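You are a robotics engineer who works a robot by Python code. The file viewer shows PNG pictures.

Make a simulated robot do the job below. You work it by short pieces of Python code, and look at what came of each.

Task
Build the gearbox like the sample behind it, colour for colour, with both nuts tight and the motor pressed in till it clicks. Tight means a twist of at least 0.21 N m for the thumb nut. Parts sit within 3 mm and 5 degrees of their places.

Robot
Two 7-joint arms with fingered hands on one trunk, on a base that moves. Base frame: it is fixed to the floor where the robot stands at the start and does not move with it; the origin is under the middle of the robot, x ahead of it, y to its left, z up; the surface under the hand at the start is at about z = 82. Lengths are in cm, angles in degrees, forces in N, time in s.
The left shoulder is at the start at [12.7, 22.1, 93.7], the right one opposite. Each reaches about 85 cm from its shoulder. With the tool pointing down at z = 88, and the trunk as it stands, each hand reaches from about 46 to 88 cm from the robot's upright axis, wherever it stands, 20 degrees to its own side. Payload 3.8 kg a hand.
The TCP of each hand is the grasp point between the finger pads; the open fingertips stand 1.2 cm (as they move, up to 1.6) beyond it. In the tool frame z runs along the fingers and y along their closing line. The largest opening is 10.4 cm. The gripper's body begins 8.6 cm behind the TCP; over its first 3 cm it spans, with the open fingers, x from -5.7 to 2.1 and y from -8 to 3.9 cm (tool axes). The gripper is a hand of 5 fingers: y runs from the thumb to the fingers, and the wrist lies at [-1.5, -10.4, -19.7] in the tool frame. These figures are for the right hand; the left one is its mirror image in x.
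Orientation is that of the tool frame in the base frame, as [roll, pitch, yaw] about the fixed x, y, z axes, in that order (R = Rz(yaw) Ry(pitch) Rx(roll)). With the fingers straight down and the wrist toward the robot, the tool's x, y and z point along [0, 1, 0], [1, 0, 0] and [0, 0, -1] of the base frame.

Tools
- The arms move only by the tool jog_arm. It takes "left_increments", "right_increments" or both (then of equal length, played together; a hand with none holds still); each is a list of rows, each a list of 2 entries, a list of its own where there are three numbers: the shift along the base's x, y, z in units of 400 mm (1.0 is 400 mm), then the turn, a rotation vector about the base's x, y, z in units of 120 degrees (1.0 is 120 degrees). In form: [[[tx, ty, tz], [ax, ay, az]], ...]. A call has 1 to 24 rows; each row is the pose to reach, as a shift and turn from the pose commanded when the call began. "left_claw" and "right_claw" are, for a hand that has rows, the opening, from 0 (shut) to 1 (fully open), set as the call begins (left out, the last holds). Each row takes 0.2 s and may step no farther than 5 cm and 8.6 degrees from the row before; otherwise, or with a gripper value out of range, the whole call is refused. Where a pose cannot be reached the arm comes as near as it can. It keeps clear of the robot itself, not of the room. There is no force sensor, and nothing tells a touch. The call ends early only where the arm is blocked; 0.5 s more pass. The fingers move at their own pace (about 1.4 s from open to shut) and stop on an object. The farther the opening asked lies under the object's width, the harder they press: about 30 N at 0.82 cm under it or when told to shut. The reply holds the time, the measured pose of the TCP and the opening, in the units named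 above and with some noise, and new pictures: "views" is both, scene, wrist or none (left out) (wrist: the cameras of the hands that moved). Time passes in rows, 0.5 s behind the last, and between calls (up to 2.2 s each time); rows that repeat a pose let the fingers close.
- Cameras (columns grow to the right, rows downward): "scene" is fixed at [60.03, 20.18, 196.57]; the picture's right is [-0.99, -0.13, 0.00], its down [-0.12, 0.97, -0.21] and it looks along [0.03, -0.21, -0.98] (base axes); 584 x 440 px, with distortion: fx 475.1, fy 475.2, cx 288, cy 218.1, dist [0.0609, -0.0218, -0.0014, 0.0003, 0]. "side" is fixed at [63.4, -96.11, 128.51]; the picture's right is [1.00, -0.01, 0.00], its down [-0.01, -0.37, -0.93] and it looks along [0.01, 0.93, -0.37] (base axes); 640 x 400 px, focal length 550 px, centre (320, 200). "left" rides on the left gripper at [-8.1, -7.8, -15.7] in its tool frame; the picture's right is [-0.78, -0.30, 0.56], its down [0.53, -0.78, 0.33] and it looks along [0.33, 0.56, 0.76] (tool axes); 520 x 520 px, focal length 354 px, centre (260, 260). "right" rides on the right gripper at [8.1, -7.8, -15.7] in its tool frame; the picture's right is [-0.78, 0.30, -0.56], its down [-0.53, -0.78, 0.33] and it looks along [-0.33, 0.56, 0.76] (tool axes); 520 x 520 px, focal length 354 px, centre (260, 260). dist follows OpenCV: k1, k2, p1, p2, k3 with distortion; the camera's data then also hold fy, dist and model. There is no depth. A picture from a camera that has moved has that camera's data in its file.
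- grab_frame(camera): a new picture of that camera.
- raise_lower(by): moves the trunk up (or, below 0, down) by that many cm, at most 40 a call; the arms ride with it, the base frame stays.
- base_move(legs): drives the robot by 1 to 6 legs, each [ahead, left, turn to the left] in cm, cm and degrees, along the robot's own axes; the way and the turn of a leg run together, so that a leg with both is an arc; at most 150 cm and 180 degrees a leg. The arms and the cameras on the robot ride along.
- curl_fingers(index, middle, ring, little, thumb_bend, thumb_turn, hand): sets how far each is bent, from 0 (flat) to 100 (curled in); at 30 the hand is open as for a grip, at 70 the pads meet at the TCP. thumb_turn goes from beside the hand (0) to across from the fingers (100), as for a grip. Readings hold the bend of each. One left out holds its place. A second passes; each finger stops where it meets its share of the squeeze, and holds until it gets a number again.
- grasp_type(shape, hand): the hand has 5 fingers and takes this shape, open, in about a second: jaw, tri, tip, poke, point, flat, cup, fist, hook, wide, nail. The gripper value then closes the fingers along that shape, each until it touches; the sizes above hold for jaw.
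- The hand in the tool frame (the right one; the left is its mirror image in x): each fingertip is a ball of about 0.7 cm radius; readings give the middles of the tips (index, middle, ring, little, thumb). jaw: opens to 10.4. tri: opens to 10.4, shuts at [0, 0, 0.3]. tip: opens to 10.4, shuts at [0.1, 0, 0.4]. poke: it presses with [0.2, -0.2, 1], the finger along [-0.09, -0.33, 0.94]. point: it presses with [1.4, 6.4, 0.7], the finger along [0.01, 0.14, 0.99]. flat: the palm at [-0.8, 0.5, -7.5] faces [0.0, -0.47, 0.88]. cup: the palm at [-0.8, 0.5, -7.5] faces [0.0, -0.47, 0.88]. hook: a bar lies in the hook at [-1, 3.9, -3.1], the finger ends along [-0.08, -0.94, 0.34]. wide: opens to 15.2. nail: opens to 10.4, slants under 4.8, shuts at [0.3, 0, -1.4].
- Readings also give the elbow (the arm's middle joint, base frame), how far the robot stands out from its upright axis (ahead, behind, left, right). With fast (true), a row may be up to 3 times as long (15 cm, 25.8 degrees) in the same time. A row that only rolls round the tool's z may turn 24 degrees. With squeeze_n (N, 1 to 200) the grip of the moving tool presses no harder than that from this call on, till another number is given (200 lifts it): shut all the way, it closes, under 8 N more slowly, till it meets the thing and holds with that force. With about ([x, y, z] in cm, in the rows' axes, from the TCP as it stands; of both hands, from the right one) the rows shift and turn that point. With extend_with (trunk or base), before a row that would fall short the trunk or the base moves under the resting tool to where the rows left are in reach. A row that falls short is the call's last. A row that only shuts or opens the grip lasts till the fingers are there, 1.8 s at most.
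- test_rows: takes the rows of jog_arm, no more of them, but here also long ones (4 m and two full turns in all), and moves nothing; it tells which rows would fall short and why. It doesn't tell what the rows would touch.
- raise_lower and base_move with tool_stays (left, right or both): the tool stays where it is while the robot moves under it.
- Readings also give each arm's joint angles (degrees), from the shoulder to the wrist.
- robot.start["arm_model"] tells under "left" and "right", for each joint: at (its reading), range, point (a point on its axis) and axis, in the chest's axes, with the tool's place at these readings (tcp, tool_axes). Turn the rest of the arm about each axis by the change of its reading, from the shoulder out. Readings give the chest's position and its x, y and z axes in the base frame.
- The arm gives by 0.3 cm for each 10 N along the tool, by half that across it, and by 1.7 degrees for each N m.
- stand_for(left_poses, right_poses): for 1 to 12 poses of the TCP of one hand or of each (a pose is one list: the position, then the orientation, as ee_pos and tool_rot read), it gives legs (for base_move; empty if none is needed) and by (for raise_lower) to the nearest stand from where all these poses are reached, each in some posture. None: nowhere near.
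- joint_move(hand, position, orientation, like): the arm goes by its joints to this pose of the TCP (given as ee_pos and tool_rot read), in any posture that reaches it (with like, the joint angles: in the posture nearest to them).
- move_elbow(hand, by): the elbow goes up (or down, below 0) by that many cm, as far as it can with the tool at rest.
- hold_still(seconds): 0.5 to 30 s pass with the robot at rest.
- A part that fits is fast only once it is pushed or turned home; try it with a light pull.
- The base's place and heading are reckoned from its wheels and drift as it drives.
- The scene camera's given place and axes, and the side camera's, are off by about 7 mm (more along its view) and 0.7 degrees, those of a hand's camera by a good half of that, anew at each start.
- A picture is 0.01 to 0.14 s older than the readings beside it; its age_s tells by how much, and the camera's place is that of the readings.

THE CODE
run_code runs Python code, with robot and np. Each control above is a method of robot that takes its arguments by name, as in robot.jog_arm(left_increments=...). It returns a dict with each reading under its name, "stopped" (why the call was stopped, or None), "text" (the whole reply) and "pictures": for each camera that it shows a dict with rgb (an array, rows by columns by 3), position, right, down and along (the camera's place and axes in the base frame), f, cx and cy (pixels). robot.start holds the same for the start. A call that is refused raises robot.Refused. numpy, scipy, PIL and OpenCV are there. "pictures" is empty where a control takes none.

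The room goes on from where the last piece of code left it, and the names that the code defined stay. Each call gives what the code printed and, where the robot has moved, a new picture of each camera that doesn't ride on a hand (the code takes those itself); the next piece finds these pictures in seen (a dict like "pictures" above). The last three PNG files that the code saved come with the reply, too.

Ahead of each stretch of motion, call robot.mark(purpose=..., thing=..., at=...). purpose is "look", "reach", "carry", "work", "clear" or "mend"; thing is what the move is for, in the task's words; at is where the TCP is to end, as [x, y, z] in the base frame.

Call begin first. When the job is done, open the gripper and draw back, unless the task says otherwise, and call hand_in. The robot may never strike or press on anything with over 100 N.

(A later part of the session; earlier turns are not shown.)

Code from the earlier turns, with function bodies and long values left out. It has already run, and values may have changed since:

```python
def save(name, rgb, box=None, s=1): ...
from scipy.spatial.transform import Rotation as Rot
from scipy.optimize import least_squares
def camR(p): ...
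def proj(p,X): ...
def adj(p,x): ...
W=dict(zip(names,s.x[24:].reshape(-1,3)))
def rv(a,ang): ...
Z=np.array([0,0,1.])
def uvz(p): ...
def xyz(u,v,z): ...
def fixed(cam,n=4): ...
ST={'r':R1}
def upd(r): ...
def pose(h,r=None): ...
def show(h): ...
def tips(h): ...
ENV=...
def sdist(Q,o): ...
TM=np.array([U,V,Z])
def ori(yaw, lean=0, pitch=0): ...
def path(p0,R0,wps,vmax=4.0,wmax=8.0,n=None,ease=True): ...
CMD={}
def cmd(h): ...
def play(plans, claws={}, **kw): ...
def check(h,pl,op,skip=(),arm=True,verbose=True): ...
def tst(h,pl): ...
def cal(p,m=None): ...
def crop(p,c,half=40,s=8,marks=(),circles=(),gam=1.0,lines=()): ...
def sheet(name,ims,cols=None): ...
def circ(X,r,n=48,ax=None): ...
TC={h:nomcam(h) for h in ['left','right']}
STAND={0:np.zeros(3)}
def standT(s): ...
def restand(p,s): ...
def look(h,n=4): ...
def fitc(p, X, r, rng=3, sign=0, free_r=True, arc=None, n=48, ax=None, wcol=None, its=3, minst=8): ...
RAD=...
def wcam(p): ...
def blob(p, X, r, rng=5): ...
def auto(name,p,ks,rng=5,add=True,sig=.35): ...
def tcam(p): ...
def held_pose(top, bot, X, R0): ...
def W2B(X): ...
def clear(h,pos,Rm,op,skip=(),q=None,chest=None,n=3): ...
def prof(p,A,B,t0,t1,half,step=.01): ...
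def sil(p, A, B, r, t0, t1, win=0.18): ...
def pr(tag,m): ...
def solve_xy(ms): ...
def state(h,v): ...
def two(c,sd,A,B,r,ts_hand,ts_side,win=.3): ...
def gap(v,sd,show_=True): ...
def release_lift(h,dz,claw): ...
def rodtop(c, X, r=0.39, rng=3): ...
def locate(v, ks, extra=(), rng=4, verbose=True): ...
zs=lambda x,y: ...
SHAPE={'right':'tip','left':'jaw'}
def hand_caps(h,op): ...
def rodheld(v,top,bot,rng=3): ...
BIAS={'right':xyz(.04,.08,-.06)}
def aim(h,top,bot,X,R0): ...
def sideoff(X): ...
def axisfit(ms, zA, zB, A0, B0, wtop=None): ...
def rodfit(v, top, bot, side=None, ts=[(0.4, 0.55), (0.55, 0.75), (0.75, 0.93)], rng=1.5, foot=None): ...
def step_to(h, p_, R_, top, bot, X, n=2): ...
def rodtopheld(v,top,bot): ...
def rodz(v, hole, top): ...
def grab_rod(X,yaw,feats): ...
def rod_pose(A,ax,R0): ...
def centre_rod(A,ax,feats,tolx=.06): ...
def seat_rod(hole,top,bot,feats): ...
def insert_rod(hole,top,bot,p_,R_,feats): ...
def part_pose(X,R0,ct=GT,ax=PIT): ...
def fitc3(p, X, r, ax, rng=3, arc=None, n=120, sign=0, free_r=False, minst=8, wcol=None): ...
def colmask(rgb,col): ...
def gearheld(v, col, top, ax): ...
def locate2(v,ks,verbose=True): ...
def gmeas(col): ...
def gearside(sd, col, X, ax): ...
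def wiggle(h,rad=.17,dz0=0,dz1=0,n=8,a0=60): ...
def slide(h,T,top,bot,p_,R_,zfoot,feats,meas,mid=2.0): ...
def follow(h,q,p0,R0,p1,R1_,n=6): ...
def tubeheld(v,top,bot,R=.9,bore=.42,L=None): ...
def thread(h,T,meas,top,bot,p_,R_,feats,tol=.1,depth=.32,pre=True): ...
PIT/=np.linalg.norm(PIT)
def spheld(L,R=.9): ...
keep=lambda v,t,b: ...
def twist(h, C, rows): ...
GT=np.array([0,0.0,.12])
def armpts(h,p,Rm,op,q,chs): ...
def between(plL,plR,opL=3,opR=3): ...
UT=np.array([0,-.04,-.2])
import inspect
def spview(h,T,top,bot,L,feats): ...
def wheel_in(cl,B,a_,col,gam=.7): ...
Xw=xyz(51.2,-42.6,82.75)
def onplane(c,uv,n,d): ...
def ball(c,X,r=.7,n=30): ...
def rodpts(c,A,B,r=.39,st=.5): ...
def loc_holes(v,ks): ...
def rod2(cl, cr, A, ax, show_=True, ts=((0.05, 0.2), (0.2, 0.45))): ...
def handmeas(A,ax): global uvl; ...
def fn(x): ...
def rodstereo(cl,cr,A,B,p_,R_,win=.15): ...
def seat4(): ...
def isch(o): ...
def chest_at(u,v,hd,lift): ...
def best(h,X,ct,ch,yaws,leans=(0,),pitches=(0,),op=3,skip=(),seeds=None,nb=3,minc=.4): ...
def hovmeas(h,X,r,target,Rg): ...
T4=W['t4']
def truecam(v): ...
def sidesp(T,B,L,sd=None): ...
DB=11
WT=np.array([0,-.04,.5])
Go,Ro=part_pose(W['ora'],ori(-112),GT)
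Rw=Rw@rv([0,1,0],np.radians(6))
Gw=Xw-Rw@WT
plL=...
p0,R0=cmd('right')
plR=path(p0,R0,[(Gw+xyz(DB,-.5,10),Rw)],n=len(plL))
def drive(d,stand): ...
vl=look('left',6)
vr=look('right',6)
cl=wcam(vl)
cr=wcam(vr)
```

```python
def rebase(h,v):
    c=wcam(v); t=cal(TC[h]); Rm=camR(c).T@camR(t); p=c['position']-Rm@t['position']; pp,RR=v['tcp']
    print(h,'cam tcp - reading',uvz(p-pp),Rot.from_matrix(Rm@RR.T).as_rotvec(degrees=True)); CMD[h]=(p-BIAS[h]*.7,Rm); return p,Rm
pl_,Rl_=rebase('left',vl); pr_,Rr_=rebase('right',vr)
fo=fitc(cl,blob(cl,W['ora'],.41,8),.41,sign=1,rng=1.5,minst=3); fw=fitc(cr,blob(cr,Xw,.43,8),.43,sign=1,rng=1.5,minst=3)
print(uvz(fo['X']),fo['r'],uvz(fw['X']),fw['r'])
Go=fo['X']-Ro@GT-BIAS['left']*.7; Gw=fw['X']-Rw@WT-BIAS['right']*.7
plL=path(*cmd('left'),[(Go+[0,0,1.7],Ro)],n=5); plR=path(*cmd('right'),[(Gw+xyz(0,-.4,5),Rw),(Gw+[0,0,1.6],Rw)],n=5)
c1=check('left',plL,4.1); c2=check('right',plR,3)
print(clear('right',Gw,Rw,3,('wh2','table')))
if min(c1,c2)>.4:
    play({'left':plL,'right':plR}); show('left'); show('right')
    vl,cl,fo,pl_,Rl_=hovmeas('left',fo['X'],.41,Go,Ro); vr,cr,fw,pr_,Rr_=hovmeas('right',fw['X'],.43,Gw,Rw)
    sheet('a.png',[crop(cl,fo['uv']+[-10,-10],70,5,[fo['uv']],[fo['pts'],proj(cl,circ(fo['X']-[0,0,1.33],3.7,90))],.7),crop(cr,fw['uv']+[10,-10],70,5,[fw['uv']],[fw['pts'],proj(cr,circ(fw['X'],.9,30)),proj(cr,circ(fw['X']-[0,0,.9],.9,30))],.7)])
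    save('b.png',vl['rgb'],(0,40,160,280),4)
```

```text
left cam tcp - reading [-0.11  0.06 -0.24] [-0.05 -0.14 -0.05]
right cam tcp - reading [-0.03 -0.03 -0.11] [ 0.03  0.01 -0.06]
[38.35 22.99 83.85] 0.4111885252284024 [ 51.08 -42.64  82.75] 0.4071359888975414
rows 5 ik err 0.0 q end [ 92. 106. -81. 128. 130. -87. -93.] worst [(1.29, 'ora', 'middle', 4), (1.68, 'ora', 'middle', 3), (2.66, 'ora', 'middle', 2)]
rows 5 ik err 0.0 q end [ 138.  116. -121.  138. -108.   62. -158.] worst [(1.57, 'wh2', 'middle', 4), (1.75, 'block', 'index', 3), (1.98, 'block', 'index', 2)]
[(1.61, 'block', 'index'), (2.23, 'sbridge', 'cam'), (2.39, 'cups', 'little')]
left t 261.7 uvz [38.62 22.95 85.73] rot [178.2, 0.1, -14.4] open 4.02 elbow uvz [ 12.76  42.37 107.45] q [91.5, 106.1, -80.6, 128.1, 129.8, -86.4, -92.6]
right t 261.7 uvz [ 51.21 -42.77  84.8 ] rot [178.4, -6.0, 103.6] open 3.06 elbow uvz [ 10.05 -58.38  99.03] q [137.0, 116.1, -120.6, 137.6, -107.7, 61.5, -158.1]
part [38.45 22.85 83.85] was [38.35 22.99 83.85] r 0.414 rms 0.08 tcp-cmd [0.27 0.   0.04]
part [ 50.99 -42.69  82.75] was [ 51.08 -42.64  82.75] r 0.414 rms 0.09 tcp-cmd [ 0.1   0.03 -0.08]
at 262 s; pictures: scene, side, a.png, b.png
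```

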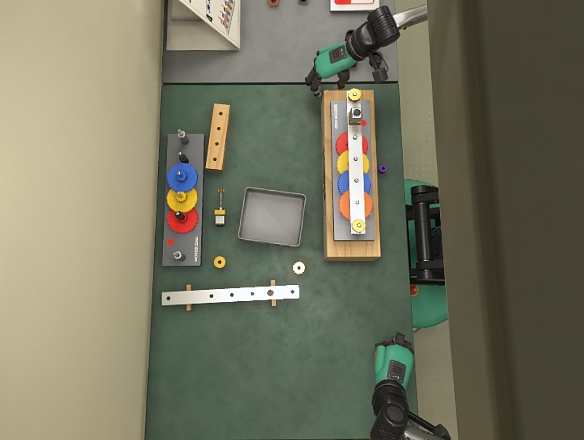

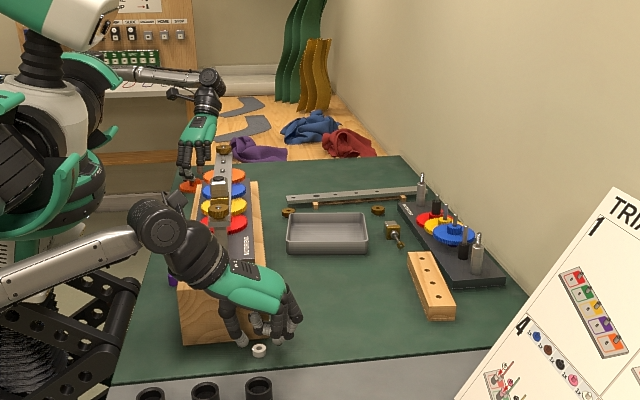

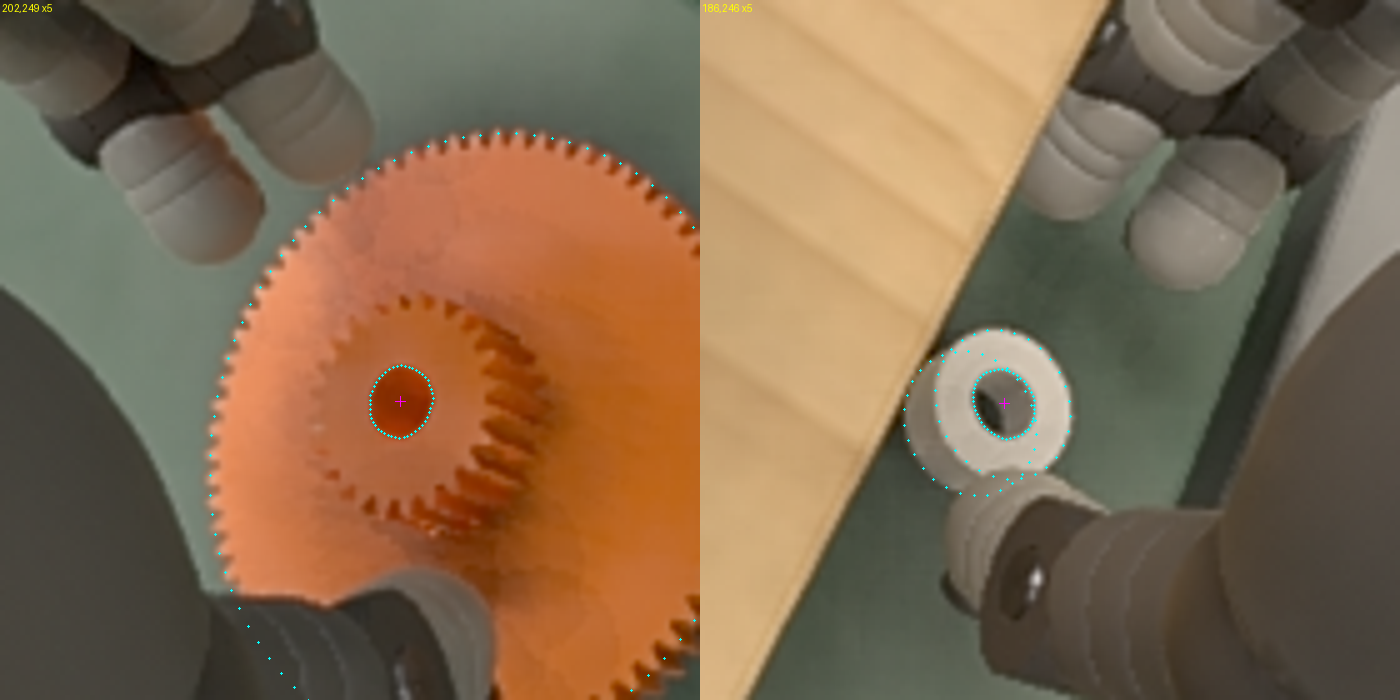

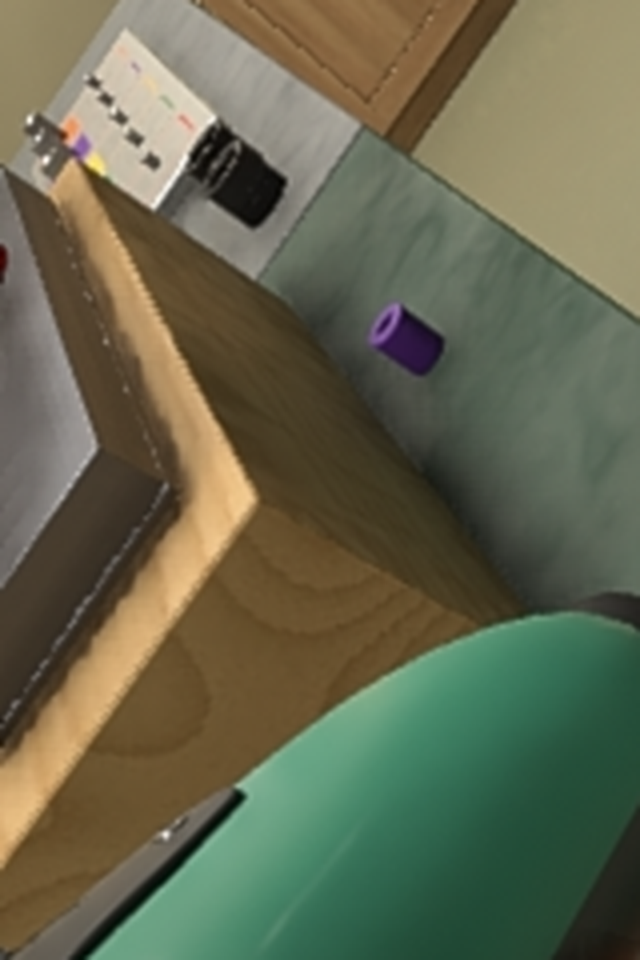

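```python
p0,R0=cmd('left'); tgL=(p0+(fo['X']-Rl_@GT)-pl_+[0,0,.02]+xyz(.05,0,0),R0)
p0,R0=cmd('right'); dR=rv([0,1,0],np.radians(-3.5)); tgR=(p0+(fw['X']-Rr_@dR@WT)-pr_,R0@dR)
print(clear('right',*tgR,3,('wh2','table')))
play({'left':path(*cmd('left'),[tgL],n=3),'right':path(*cmd('right'),[tgR],n=3)})
vl=look('left',4); vr=look('right',4)
t=tcam(vl); f=fitc(t,blob(t,GT,.41,5),.41,sign=1,rng=1.5,minst=3); print('gear',f['X'],f['r']); i1=crop(t,f['uv'],60,5,[f['uv']],[f['pts']],.7); eo=f['X']
t=tcam(vr); f=fitc(t,blob(t,WT,.42,5),.42,sign=1,rng=1.5,minst=3); print('spacer',f['X'],f['r']); i2=crop(t,f['uv'],60,5,[f['uv']],[f['pts']],.7); ew=f['X']
for h,v in (('left',vl),('right',vr)): c=wcam(v); t=cal(TC[h]); Rm=camR(c).T@camR(t); print(h,uvz(c['position']-Rm@t['position']),uvz(c['position']-Rm@t['position']-cmd(h)[0]))
sheet('a.png',[i1,i2]); tips('right'); tips('left')
```

```text
[(1.18, 'block', 'index'), (2.08, 'sbridge', 'cam'), (2.35, 'snutA', 'cam')]
gear [-0.17 -0.02  0.12] 0.4052608790714183
spacer [-0.05 -0.16  0.5 ] 0.3793697995490258
left [38.56 22.78 84.  ] [ 0.33 -0.07  0.05]
right [ 51.08 -42.78  83.4 ] [ 0.16 -0.04  0.07]
[[0.73, 2.19, 0.52], [-0.91, 2.18, 0.31], [-2.56, -0.7, -5.5], [-3.54, -0.77, -6.24], [-0.08, -2.37, 0.24]] [58.0, 59.0, 95.0, 96.0, 58.0, 100.0]
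[[-0.92, 2.89, 0.33], [0.78, 2.84, 0.49], [2.51, -0.7, -5.48], [3.66, -0.85, -6.21], [0.03, -2.97, 0.35]] [53.0, 53.0, 95.0, 96.0, 54.0, 100.0]
at 263 s; pictures: scene, side, a.png
```

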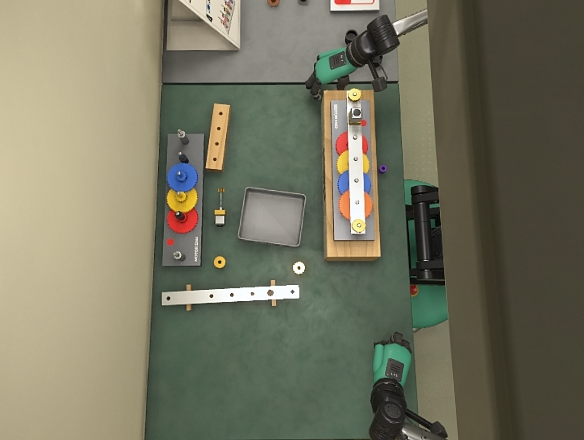

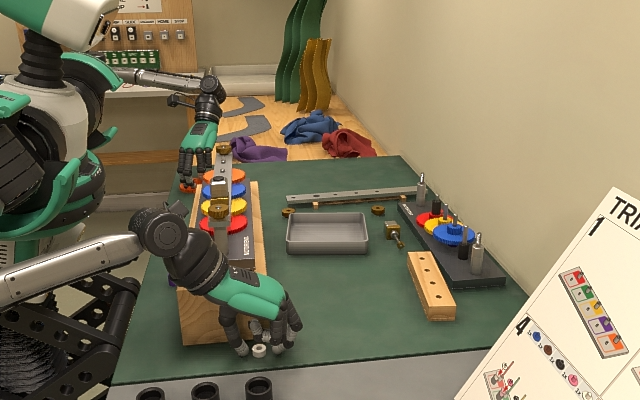

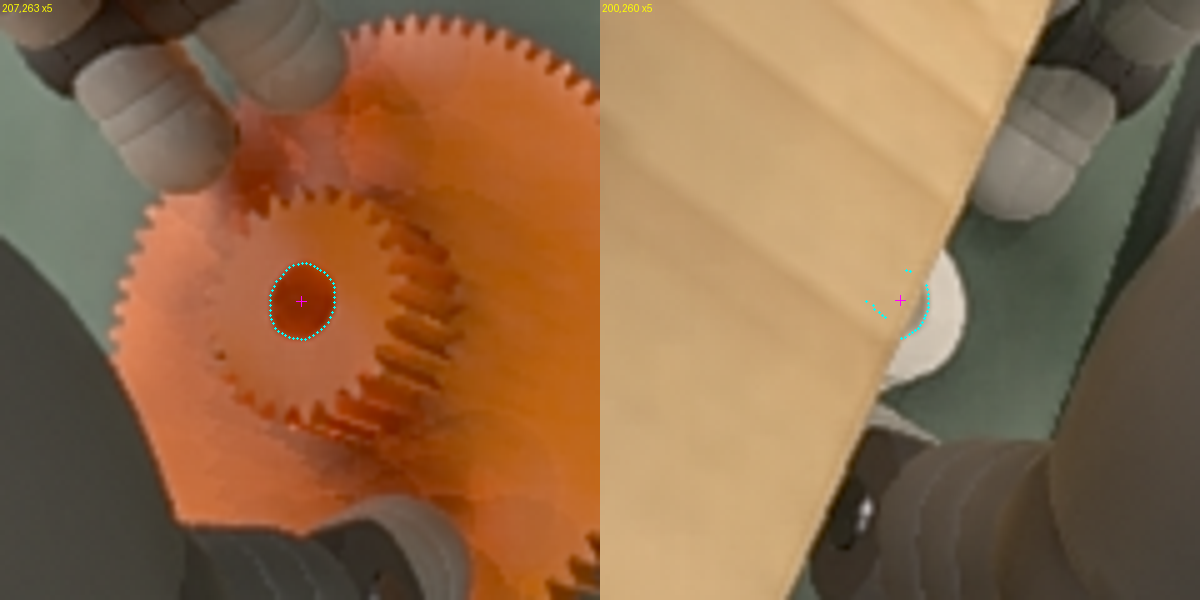

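```python
p0,R0=cmd('left'); play({'left':[(p0+R0@[-.12,0,0],R0)]},{'left':0},squeeze_n=15); tips('left')
p0,R0=cmd('right'); play({'right':[(p0+R0@[-.05,0,0]+[0,0,-.1],R0)]*2},{'right':0},squeeze_n=6); tips('right'); show('right')
sd=fixed('side',8); vr=look('right',4); vl=look('left',4)
topL,axL,i1=gearheld(vl,'ora',np.array([0,.1,.12]),PIT/np.linalg.norm(PIT))
sheet('a.png',[crop(sd,proj(sd,fw['X'])[0],32,10,[],[],.8),crop(tcam(vr),(262,320),40,8,[],[],.8)]); sheet('b.png',[i1])
```

```text
[[-0.91, 2.07, 0.38], [0.85, 1.91, 0.52], [2.51, -0.7, -5.48], [3.66, -0.85, -6.21], [-0.01, -2.31, 0.42]] [59.0, 60.0, 95.0, 96.0, 60.0, 100.0]
[[0.93, 1.03, 0.38], [-0.84, 1.36, 0.45], [-2.56, -0.7, -5.5], [-3.54, -0.77, -6.24], [-0.05, -1.92, 0.24]] [67.0, 65.0, 95.0, 96.0, 62.0, 100.0]
right t 264.4 uvz [ 51.01 -42.56  83.21] rot [178.5, -2.6, 103.6] open 1.56 elbow uvz [ 10.27 -58.79  99.94] q [132.1, 114.4, -120.2, 139.0, -113.5, 59.0, -155.0]
hub [-0.15  0.49  0.12] tilt [-0.42 -2.33] edge [-1.13  0.34] n 121 bore r 0.409
at 264 s; pictures: scene, side, a.png, b.png
```

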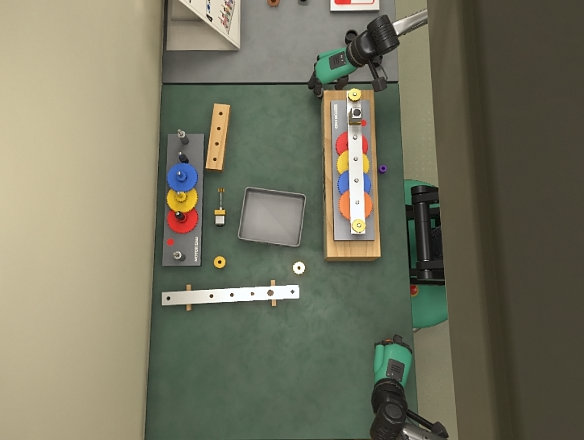

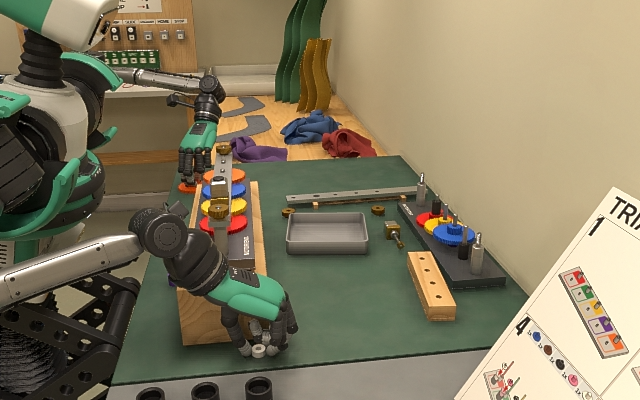

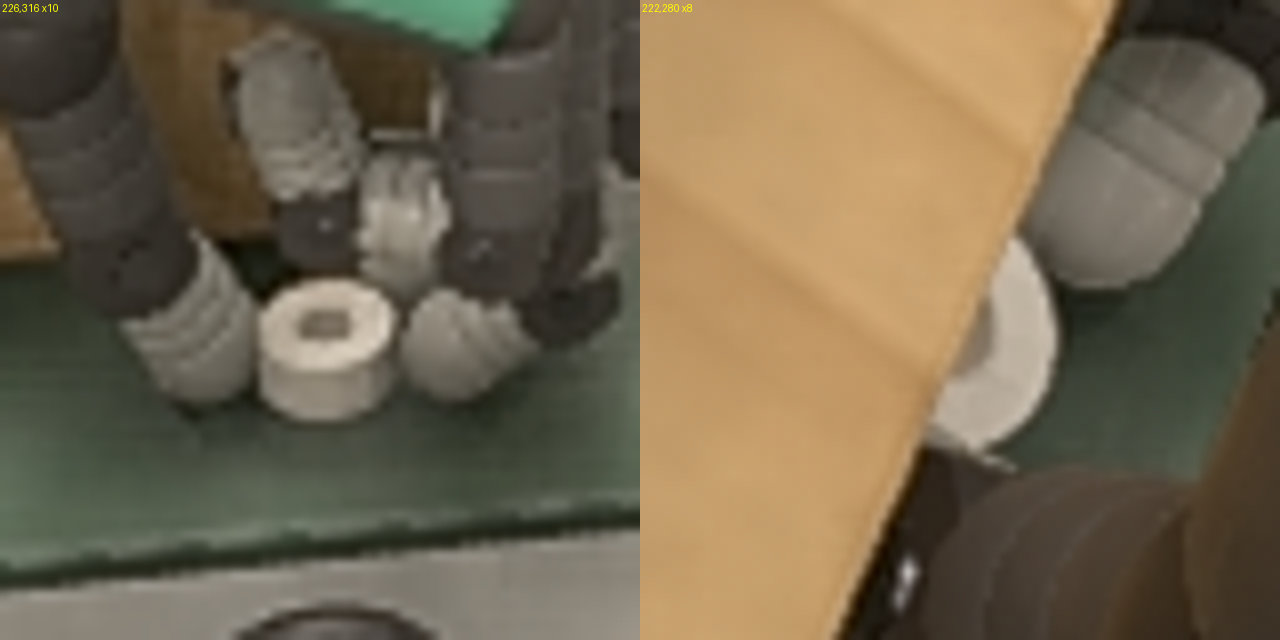

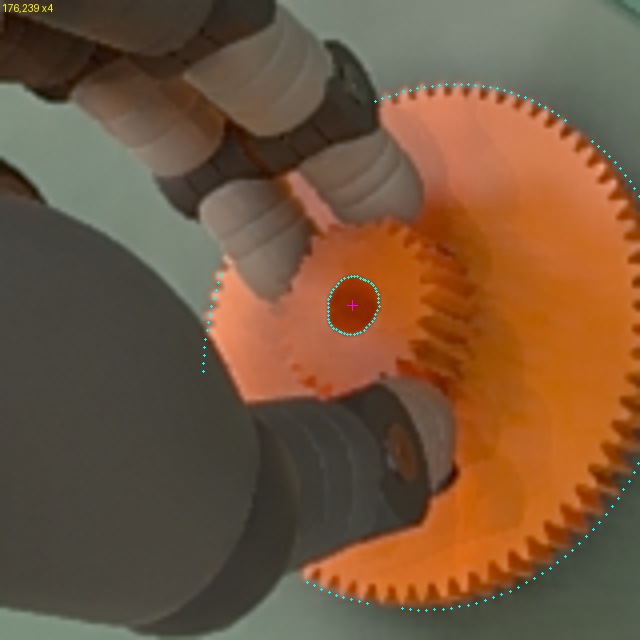

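```python
p0,R0=cmd('right'); play({'right':[(p0+[0,0,.08],R0)]*3},{'right':0},squeeze_n=6); tips('right'); tips('left'); show('right')
T=np.array(ST['r']['right_fingertips'])
if (T[0,1]+T[1,1])/2-T[4,1]<2.95:
    robot.mark(purpose='carry',thing='orange gear and white spacer',at=(W['t4']+[0,0,3]).tolist())
    play({h:[(cmd(h)[0]+[0,0,z],cmd(h)[1]) for z in [.5,1.3,2.0]] for h in ['left','right']}); tips('right'); tips('left')
sd=fixed('side',8); vr=look('right',6); vl=look('left',6)
topL,axL,i1=gearheld(vl,'ora',topL,axL)
sheet('a.png',[crop(sd,proj(sd,fw['X'])[0]+[0,-8],32,10,[],[],.8),crop(tcam(vr),(262,320),40,8,[],[],.8)]); sheet('b.png',[i1])
```

```text
[[0.91, 0.77, 0.47], [-0.88, 1.15, 0.4], [-2.52, -0.63, -6.18], [-3.59, -0.72, -6.67], [-0.08, -1.5, 0.34]] [69.0, 67.0, 99.0, 100.0, 65.0, 100.0]
[[-0.96, 1.8, 0.42], [0.86, 1.71, 0.35], [2.49, -0.63, -6.44], [3.65, -0.7, -6.81], [0.01, -1.18, 0.3]] [61.0, 63.0, 100.0, 100.0, 65.0, 100.0]
right t 265.5 uvz [ 51.02 -42.54  83.22] rot [178.5, -2.6, 103.5] open 0.89 elbow uvz [  9.79 -58.35  99.93] q [132.1, 114.6, -120.1, 139.1, -113.5, 59.0, -155.0]
[[0.91, 0.77, 0.47], [-0.88, 1.15, 0.4], [-2.52, -0.32, -6.69], [-3.75, -0.53, -7.12], [0.09, -1.49, 0.28]] [68.0, 67.0, 100.0, 100.0, 65.0, 100.0]
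[[-0.96, 1.8, 0.42], [0.86, 1.71, 0.35], [2.55, -0.49, -6.52], [3.73, -0.58, -6.96], [0.06, -1.21, 0.33]] [61.0, 63.0, 100.0, 100.0, 66.0, 100.0]
hub [-0.07  0.53  0.12] tilt [ 0.15 -2.52] edge [-0.32 -0.32] n 121 bore r 0.411
at 267 s; pictures: scene, side, a.png, b.png
```

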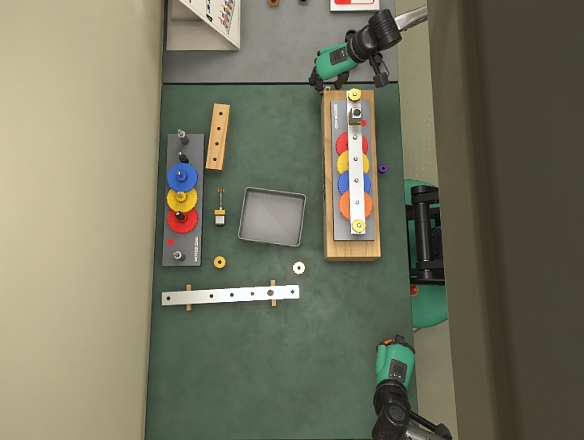

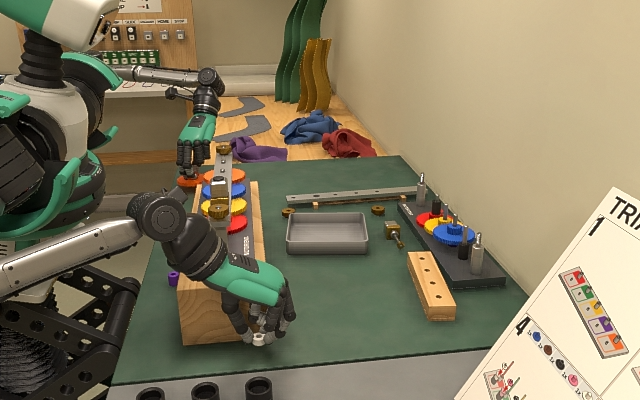

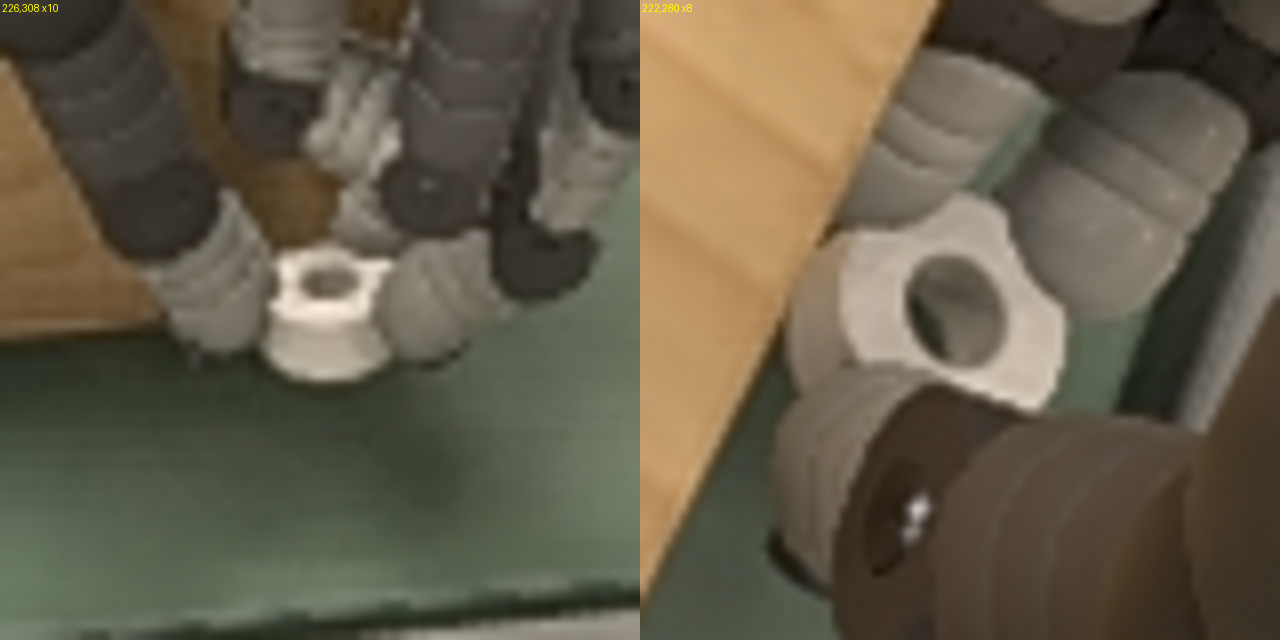

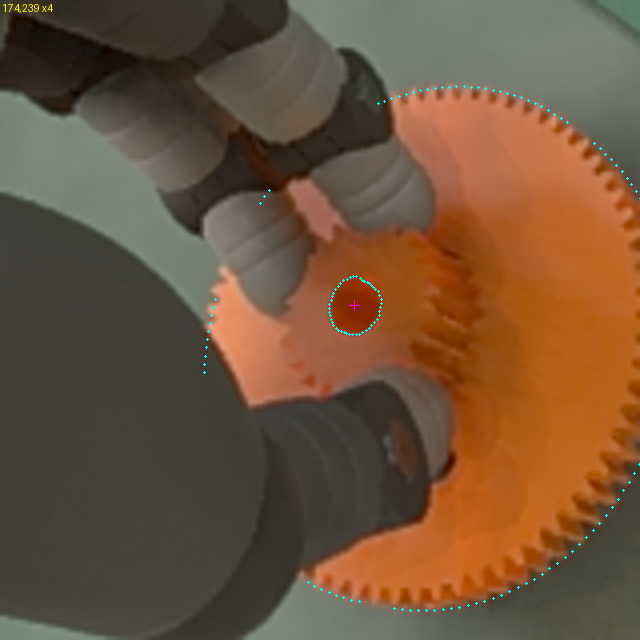

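```python
for k in ['ora','oraw','wh2']: ENV.pop(k,None)
p0,R0=cmd('right'); plR=path(p0,R0,[(p0+xyz(.5,-.6,4),R0),(p0+xyz(3,-1,9.5),ori(3,2))],vmax=3)
p0,R0=cmd('left'); plL=path(p0,R0,[(p0+xyz(3,-1,4),ori(-106)),(p0+xyz(12,-5,8),ori(-84))],n=len(plR))
c1=check('left',plL,2); c2=check('right',plR,1); print(len(plL),len(plR))
if min(c1,c2)>.8:
    play({'left':plL,'right':plR}); show('left'); show('right')
    drive(DB,3)
    vl=look('left',6); vr=look('right',6); rebase('left',vl); rebase('right',vr); show('left'); show('right')
    cl=wcam(vl); cr=wcam(vr)
    sheet('a.png',[crop(cl,(260,260),260,1,[proj(cl,W[k])[0] for k in ['nut2','b0','bm']]),crop(cr,(260,260),260,1,[proj(cr,W[k])[0] for k in ['o0','o1','o2','o3','t4','studB']])])
```

```text
rows 6 ik err 0.0 q end [ 97.  88. -70. 119. 126. -79. -53.] worst [(4.72, 'table', 'middle', 0), (7.02, 'table', 'middle', 1), (8.67, 'table', 'middle', 2)]
rows 4 ik err 0.0 q end [ 140.  102. -106.  131.  -98.   76. -152.] worst [(1.79, 'block', 'index', 0), (2.4, 'block', 'index', 1), (3.72, 'block', 'index', 2)]
6 4
left t 268.9 uvz [50.53 17.73 93.83] rot [-179.8, 0.1, 13.5] open 1.43 elbow uvz [ 22.21  42.37 106.17] q [95.0, 87.1, -66.7, 118.2, 125.2, -79.5, -52.0]
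right t 268.9 uvz [ 54.32 -43.66  94.81] rot [-179.7, -1.8, 100.8] open 0.73 elbow uvz [ 16.31 -59.96 103.83] q [138.0, 101.1, -103.8, 130.5, -97.7, 75.3, -151.5]
time_s: 270.5
base [10.55 -7.61  7.9 ] [22.24 -5.94  7.5 ]
left reading-cmd [-0.51 -0.17 -0.21] [0.19 0.05 0.05]
right reading-cmd [-0.24  0.19 -0.05] [-0.23  0.16  0.56]
left cam tcp - reading [-0.04 -0.05  0.02] [-0.09  0.02  0.08]
right cam tcp - reading [ 0.05 -0.03  0.04] [-0.1  -0.05 -0.15]
left t 270.5 uvz [61.6  17.57 93.74] rot [-179.8, 0.0, 13.2] open 1.48 elbow uvz [ 33.56  42.23 106.39] q [94.9, 87.1, -66.8, 118.1, 125.2, -79.4, -52.1]
right t 270.5 uvz [ 65.25 -43.79  94.76] rot [-179.8, -1.8, 100.7] open 0.75 elbow uvz [ 27.43 -60.1  103.71] q [138.0, 101.1, -103.8, 130.5, -97.7, 75.3, -151.5]
at 270 s; pictures: scene, side, a.png
```

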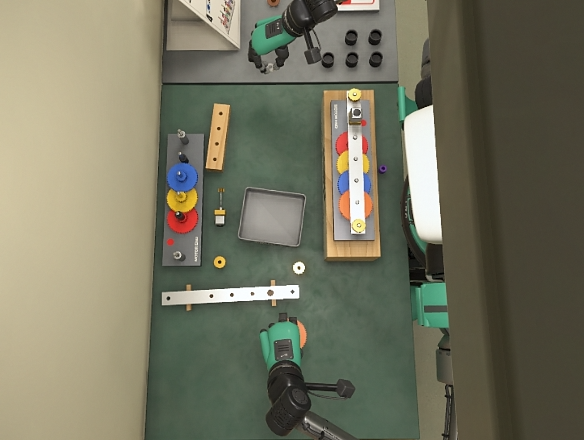

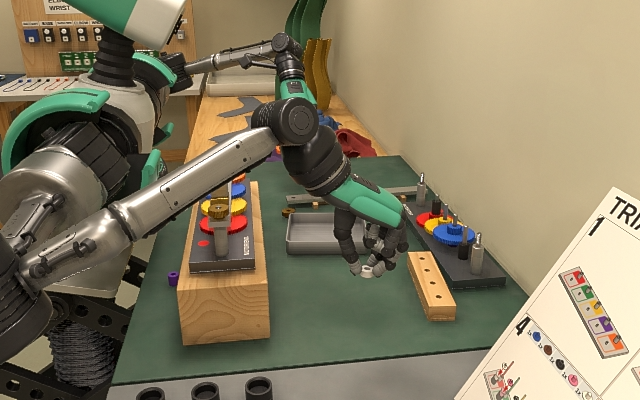

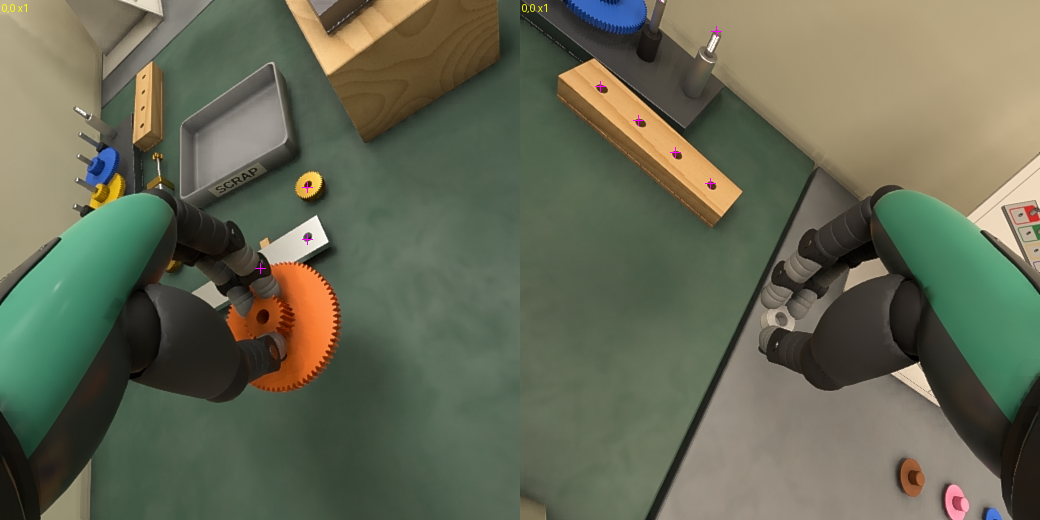

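```python
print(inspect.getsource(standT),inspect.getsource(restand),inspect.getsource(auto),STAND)
def register(views,keys,rng=5):
    s=ST['stand']; obs=[]
    for v in views:
        c=wcam(v)
        for k in keys:
            P=proj(c,W[k])[0]
            if not(12<P[0]<508 and 12<P[1]<508) or np.dot(W[k]-c['position'],c['along'])<0: continue
            try: f=fitc(c,blob(c,W[k],RAD[k],rng),RAD[k],sign=1,rng=1.5,minst=4)
            except Exception: continue
            if f['rms']<.25 and f['n']>42 and abs(f['r']-RAD[k])<.06: obs.append((v,k,f['uv']))
    def fn(x):
        STAND[s]=x[:3]; out=[]
        for i,v in enumerate(views):
            c=adj(wcam(v),x[3+6*i:9+6*i]); out+=[(proj(c,W[k])[0]-uv)/.3 for v2,k,uv in obs if v2 is v]+[x[3+6*i:6+6*i]/.07,np.degrees(x[6+6*i:9+6*i])/.1]
        return np.concatenate(out+[x[:3]/SS])
    r=least_squares(fn,np.r_[STAND[s],np.zeros(6*len(views))],loss='soft_l1',f_scale=2); STAND[s]=r.x[:3]; print('stand',r.x[:3],[k for _,k,_ in obs])
```

```text
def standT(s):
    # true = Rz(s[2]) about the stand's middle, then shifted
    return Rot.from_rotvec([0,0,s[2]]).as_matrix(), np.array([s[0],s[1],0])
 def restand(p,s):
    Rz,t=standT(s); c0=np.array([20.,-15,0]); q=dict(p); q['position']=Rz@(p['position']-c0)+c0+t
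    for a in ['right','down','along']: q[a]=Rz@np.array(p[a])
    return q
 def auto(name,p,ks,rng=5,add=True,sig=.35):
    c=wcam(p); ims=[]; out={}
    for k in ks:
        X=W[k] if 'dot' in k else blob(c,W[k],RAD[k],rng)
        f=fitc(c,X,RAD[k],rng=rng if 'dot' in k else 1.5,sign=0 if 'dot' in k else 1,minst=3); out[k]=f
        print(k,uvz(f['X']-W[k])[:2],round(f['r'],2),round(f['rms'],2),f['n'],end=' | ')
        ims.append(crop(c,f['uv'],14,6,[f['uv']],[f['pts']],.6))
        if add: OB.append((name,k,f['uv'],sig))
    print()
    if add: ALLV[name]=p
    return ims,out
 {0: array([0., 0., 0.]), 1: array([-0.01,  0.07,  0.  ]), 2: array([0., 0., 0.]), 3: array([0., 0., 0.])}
at 270 s; pictures: none, as the robot has not moved
```

```python
SS=np.array([.5,.5,.002])
register([vl,vr],['o0','o1','o2','o3','nut2','b0'])
rebase('left',vl); rebase('right',vr)
topL,axL,i1=gearheld(vl,'ora',topL,axL); botL=topL+2*axL
pT,RT=aim('left',topL,botL,T4+[0,0,.8],ori(-20))
p0,R0=cmd('left')
plL=path(p0,R0,[(xyz(72,-2,96),ori(-55)),(xyz(83,-21,95),ori(-26)),(pT+[0,0,.6],RT),(pT,RT)],vmax=4.2)
c1=check('left',plL,1.6); c2=between(plL,[cmd('right')]); tst('left',plL)
print('wheel',min(min(sdist(circ(p+R@botL,3.7,16)@TM.T,o).min() for k,o in ENV.items()) for p,R in plL))
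pS,RS_=aim('left',topL,botL,np.r_[T4[:2],86.56],ori(-20)); print(uvz(pS),clear('left',pS,RS_,1.6,skip=('t4',)),clear('left',pS,RS_,3.6,skip=('t4',)))
```

```text
stand [0.01 0.26 0.  ] ['o0', 'o1', 'o2', 'o3', 'nut2', 'b0', 'o0', 'o1', 'o2', 'o3']
left cam tcp - reading [0.   0.22 0.02] [-0.09  0.02  0.08]
right cam tcp - reading [0.09 0.23 0.04] [-0.1  -0.05 -0.15]
hub [-0.04  0.45  0.12] tilt [-0.7  -2.55] edge [-1.7   0.96] n 123 bore r 0.414
rows 12 ik err 0.0 q end [110.  -5. -87.  55.  66. -66.  45.] worst [(2.06, 't4', 'middle', 11), (3.2, 'wall', 'middle', 10), (4.36, 't3', 'middle', 9)]
between arms (12.8, 'cam', 'index', 11)
every row is in reach
wheel 1.1332878964575315
[ 86.31 -24.29  88.76] [(1.13, 'k4', 'middle'), (1.46, 'g3', 'middle'), (1.97, 't3', 'ring')] [(1.51, 'k4', 'middle'), (1.56, 'g3', 'thumb'), (1.97, 't3', 'ring')]
at 270 s; pictures: scene, side
```

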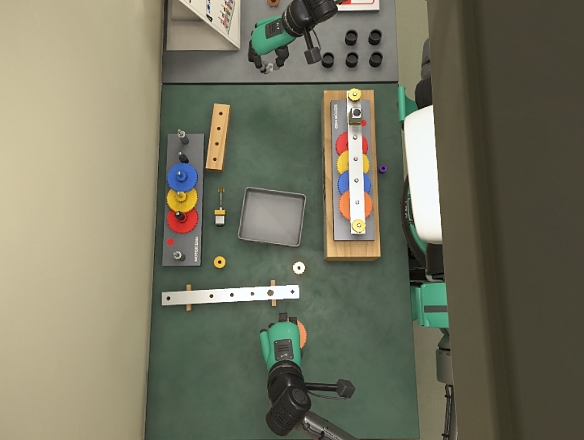

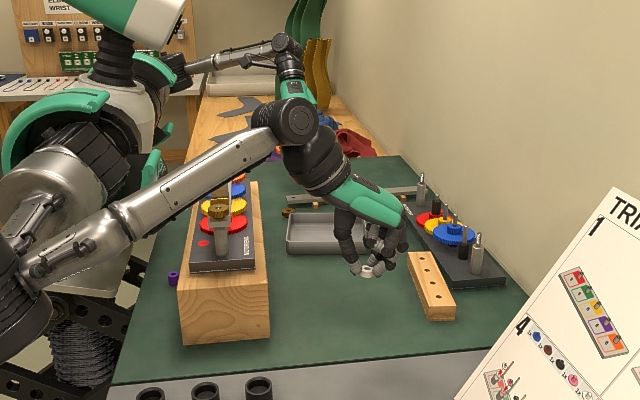

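```python
robot.mark(purpose='carry',thing='orange gear',at=pS.tolist())
play({'left':plL}); show('left')
FE=['o0','o1','t2']
v=look('left',6); c,p_,R_=locate2(v,FE); topL,botL,im=gmeas('ora')(v,topL,botL); B=p_+R_@botL; print('foot',uvz(B-T4))
sd=fixed('side',8)
sheet('a.png',[im,crop(sd,proj(sd,B)[0],32,10,[proj(sd,T4)[0]],[proj(sd,circ(B,3.7,60))],.8)])
```

```text
left t 273.3 uvz [ 86.48 -24.46  93.06] rot [177.6, -0.7, 77.6] open 1.59 elbow uvz [ 57.74   7.3  108.53] q [109.0, -5.6, -84.8, 54.8, 64.1, -67.4, 44.5]
located [ 86.45 -24.27  93.03] true-cmd [0.14 0.02 0.03] rot [-0.03  0.08 -0.03] res 0.09
hub [-0.03  0.49  0.12] tilt [-1.36 -2.7 ] edge [-0.91  0.02] n 119 bore r 0.42
foot [ 0.04 -0.04  0.93]
at 273 s; pictures: scene, side, a.png
```

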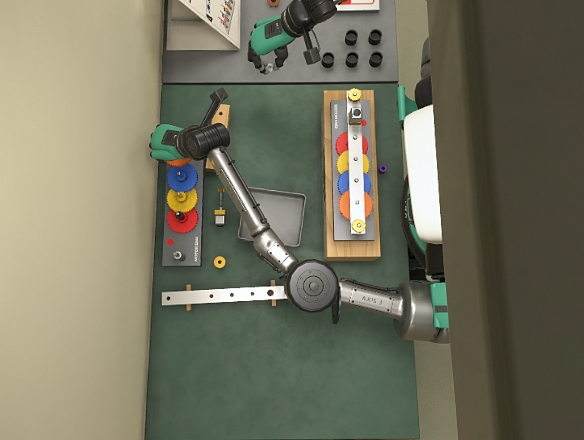

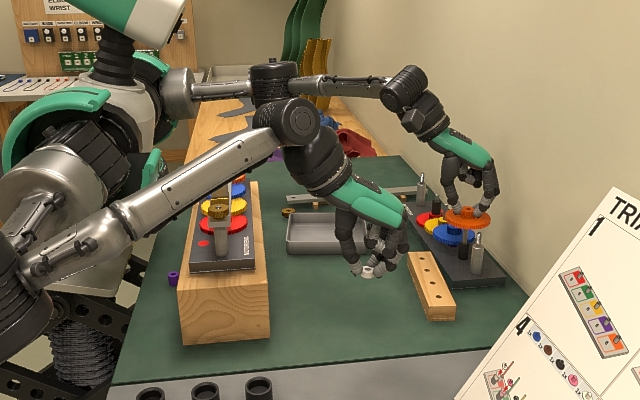

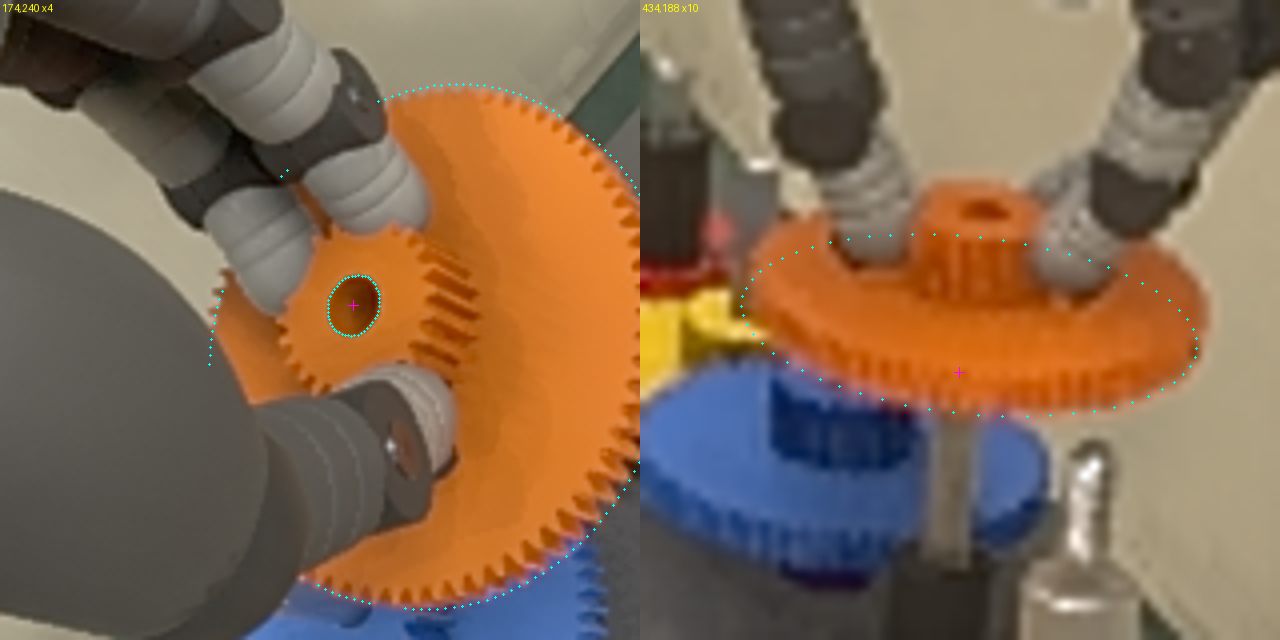

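```python
T4a=T4+xyz(-.05,0,0)
topL,botL,ok=thread('left',T4a,gmeas('ora'),topL,botL,p_,R_,FE,tol=.1); print(ok)
```

```text
located [ 86.47 -24.22  92.17] true-cmd [ 0.27  0.05 -0.11] rot [-0.04 -0.09  0.07] res 0.11
hub [-0.02  0.48  0.12] tilt [-1.51 -2.74] edge [-0.97  0.11] n 121 bore r 0.421
foot [0.14 0.03 0.08]
located [ 86.33 -24.23  92.29] true-cmd [ 0.26  0.08 -0.12] rot [-0.24 -0.08  0.07] res 0.13
hub [0.02 0.48 0.12] tilt [-1.97 -2.21] edge [-0.85  0.01] n 120 bore r 0.424
foot [0.01 0.04 0.21]
located [ 86.38 -24.34  91.76] true-cmd [ 0.31 -0.01 -0.14] rot [-0.22 -0.19  0.02] res 0.1
hub [0.   0.48 0.12] tilt [-2.38 -2.25] edge [-0.89  0.08] n 121 bore r 0.42
foot [ 0.05 -0.09 -0.33]
True
at 276 s; pictures: scene, side, a.png
```

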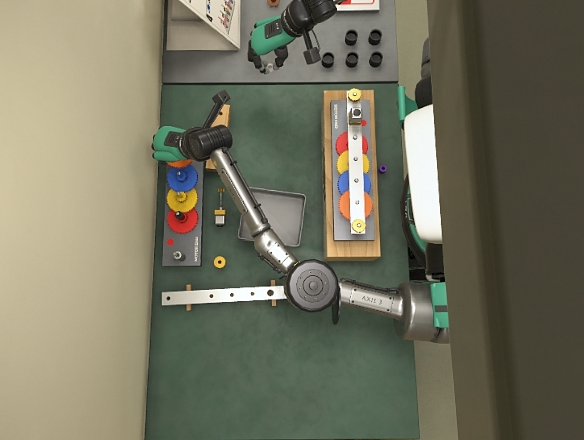

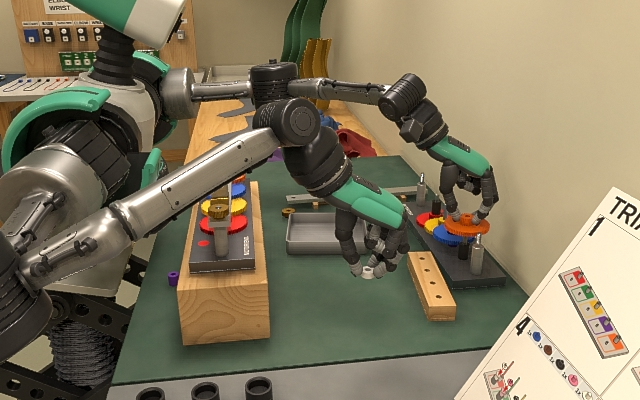

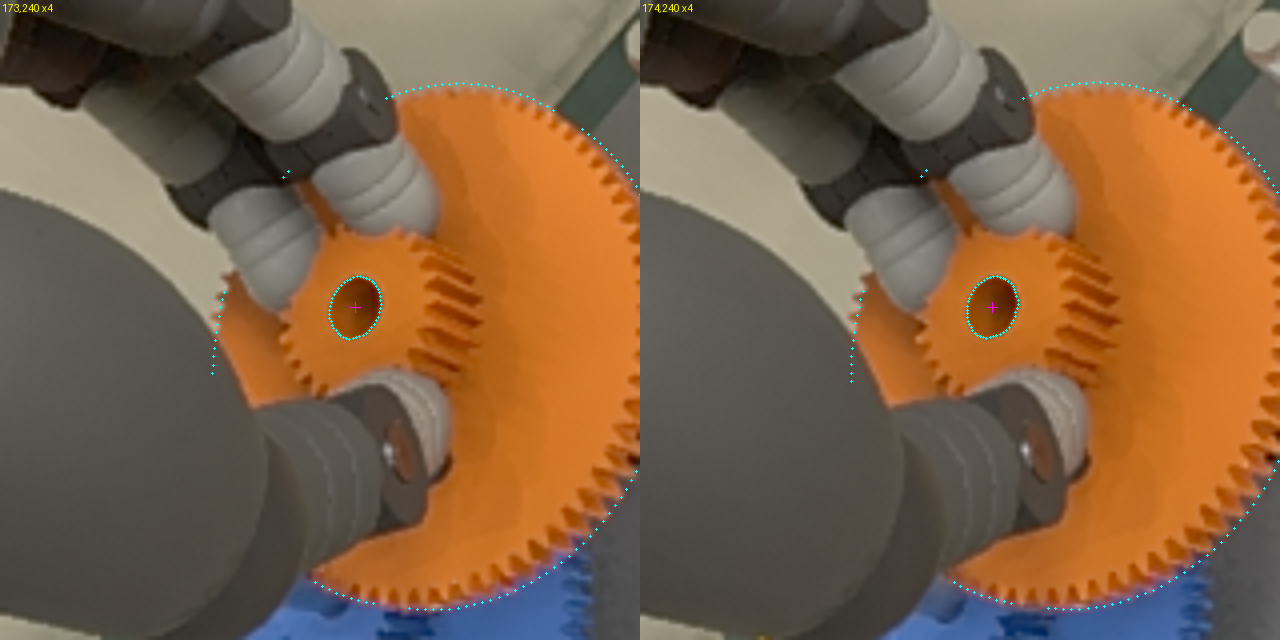

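```python
ok=slide('left',T4,topL,botL,*ST['last'],87.85,FE,keep,mid=3.0); print(ok)
if ok:
    p_,R_=ST['last']; C=cmd('left')[0]+(T4-p_)*[1,1,0]
    robot.mark(purpose='work',thing='orange gear',at=(cmd('left')[0]-[0,0,1.25]).tolist())
    twist('left',C,[(-.15,0),(-.3,-2),(-.38,-4),(-.45,-6),(-.52,-4)])
    v=look('left'); c,p_,R_=locate2(v,FE); print('foot over plate',(p_+R_@botL)[2]-83.86)
    sd=fixed('side',8); B=p_+R_@botL
    sheet('a.png',[crop(c,proj(c,xyz(86.85,-22,87.5))[0],80,4,[],[],.7),crop(sd,proj(sd,B)[0],32,10,[proj(sd,T4)[0]],[proj(sd,circ(B,3.7,60))],.8)])
```

```text
skip o1 0.39 0.24 33
located [ 86.33 -24.23  89.99] true-cmd [ 0.25  0.05 -0.1 ] rot [-0.14  0.02  0.02] res 0.02
foot [-0.07  0.06 -2.11]
True
skip o1 0.38 0.27 30
located [ 86.28 -24.18  89.44] true-cmd [ 0.2   0.06 -0.13] rot [ 0.05 -0.04  0.03] res 0.04
foot over plate 3.4741883802707463
at 279 s; pictures: scene, side, a.png
```

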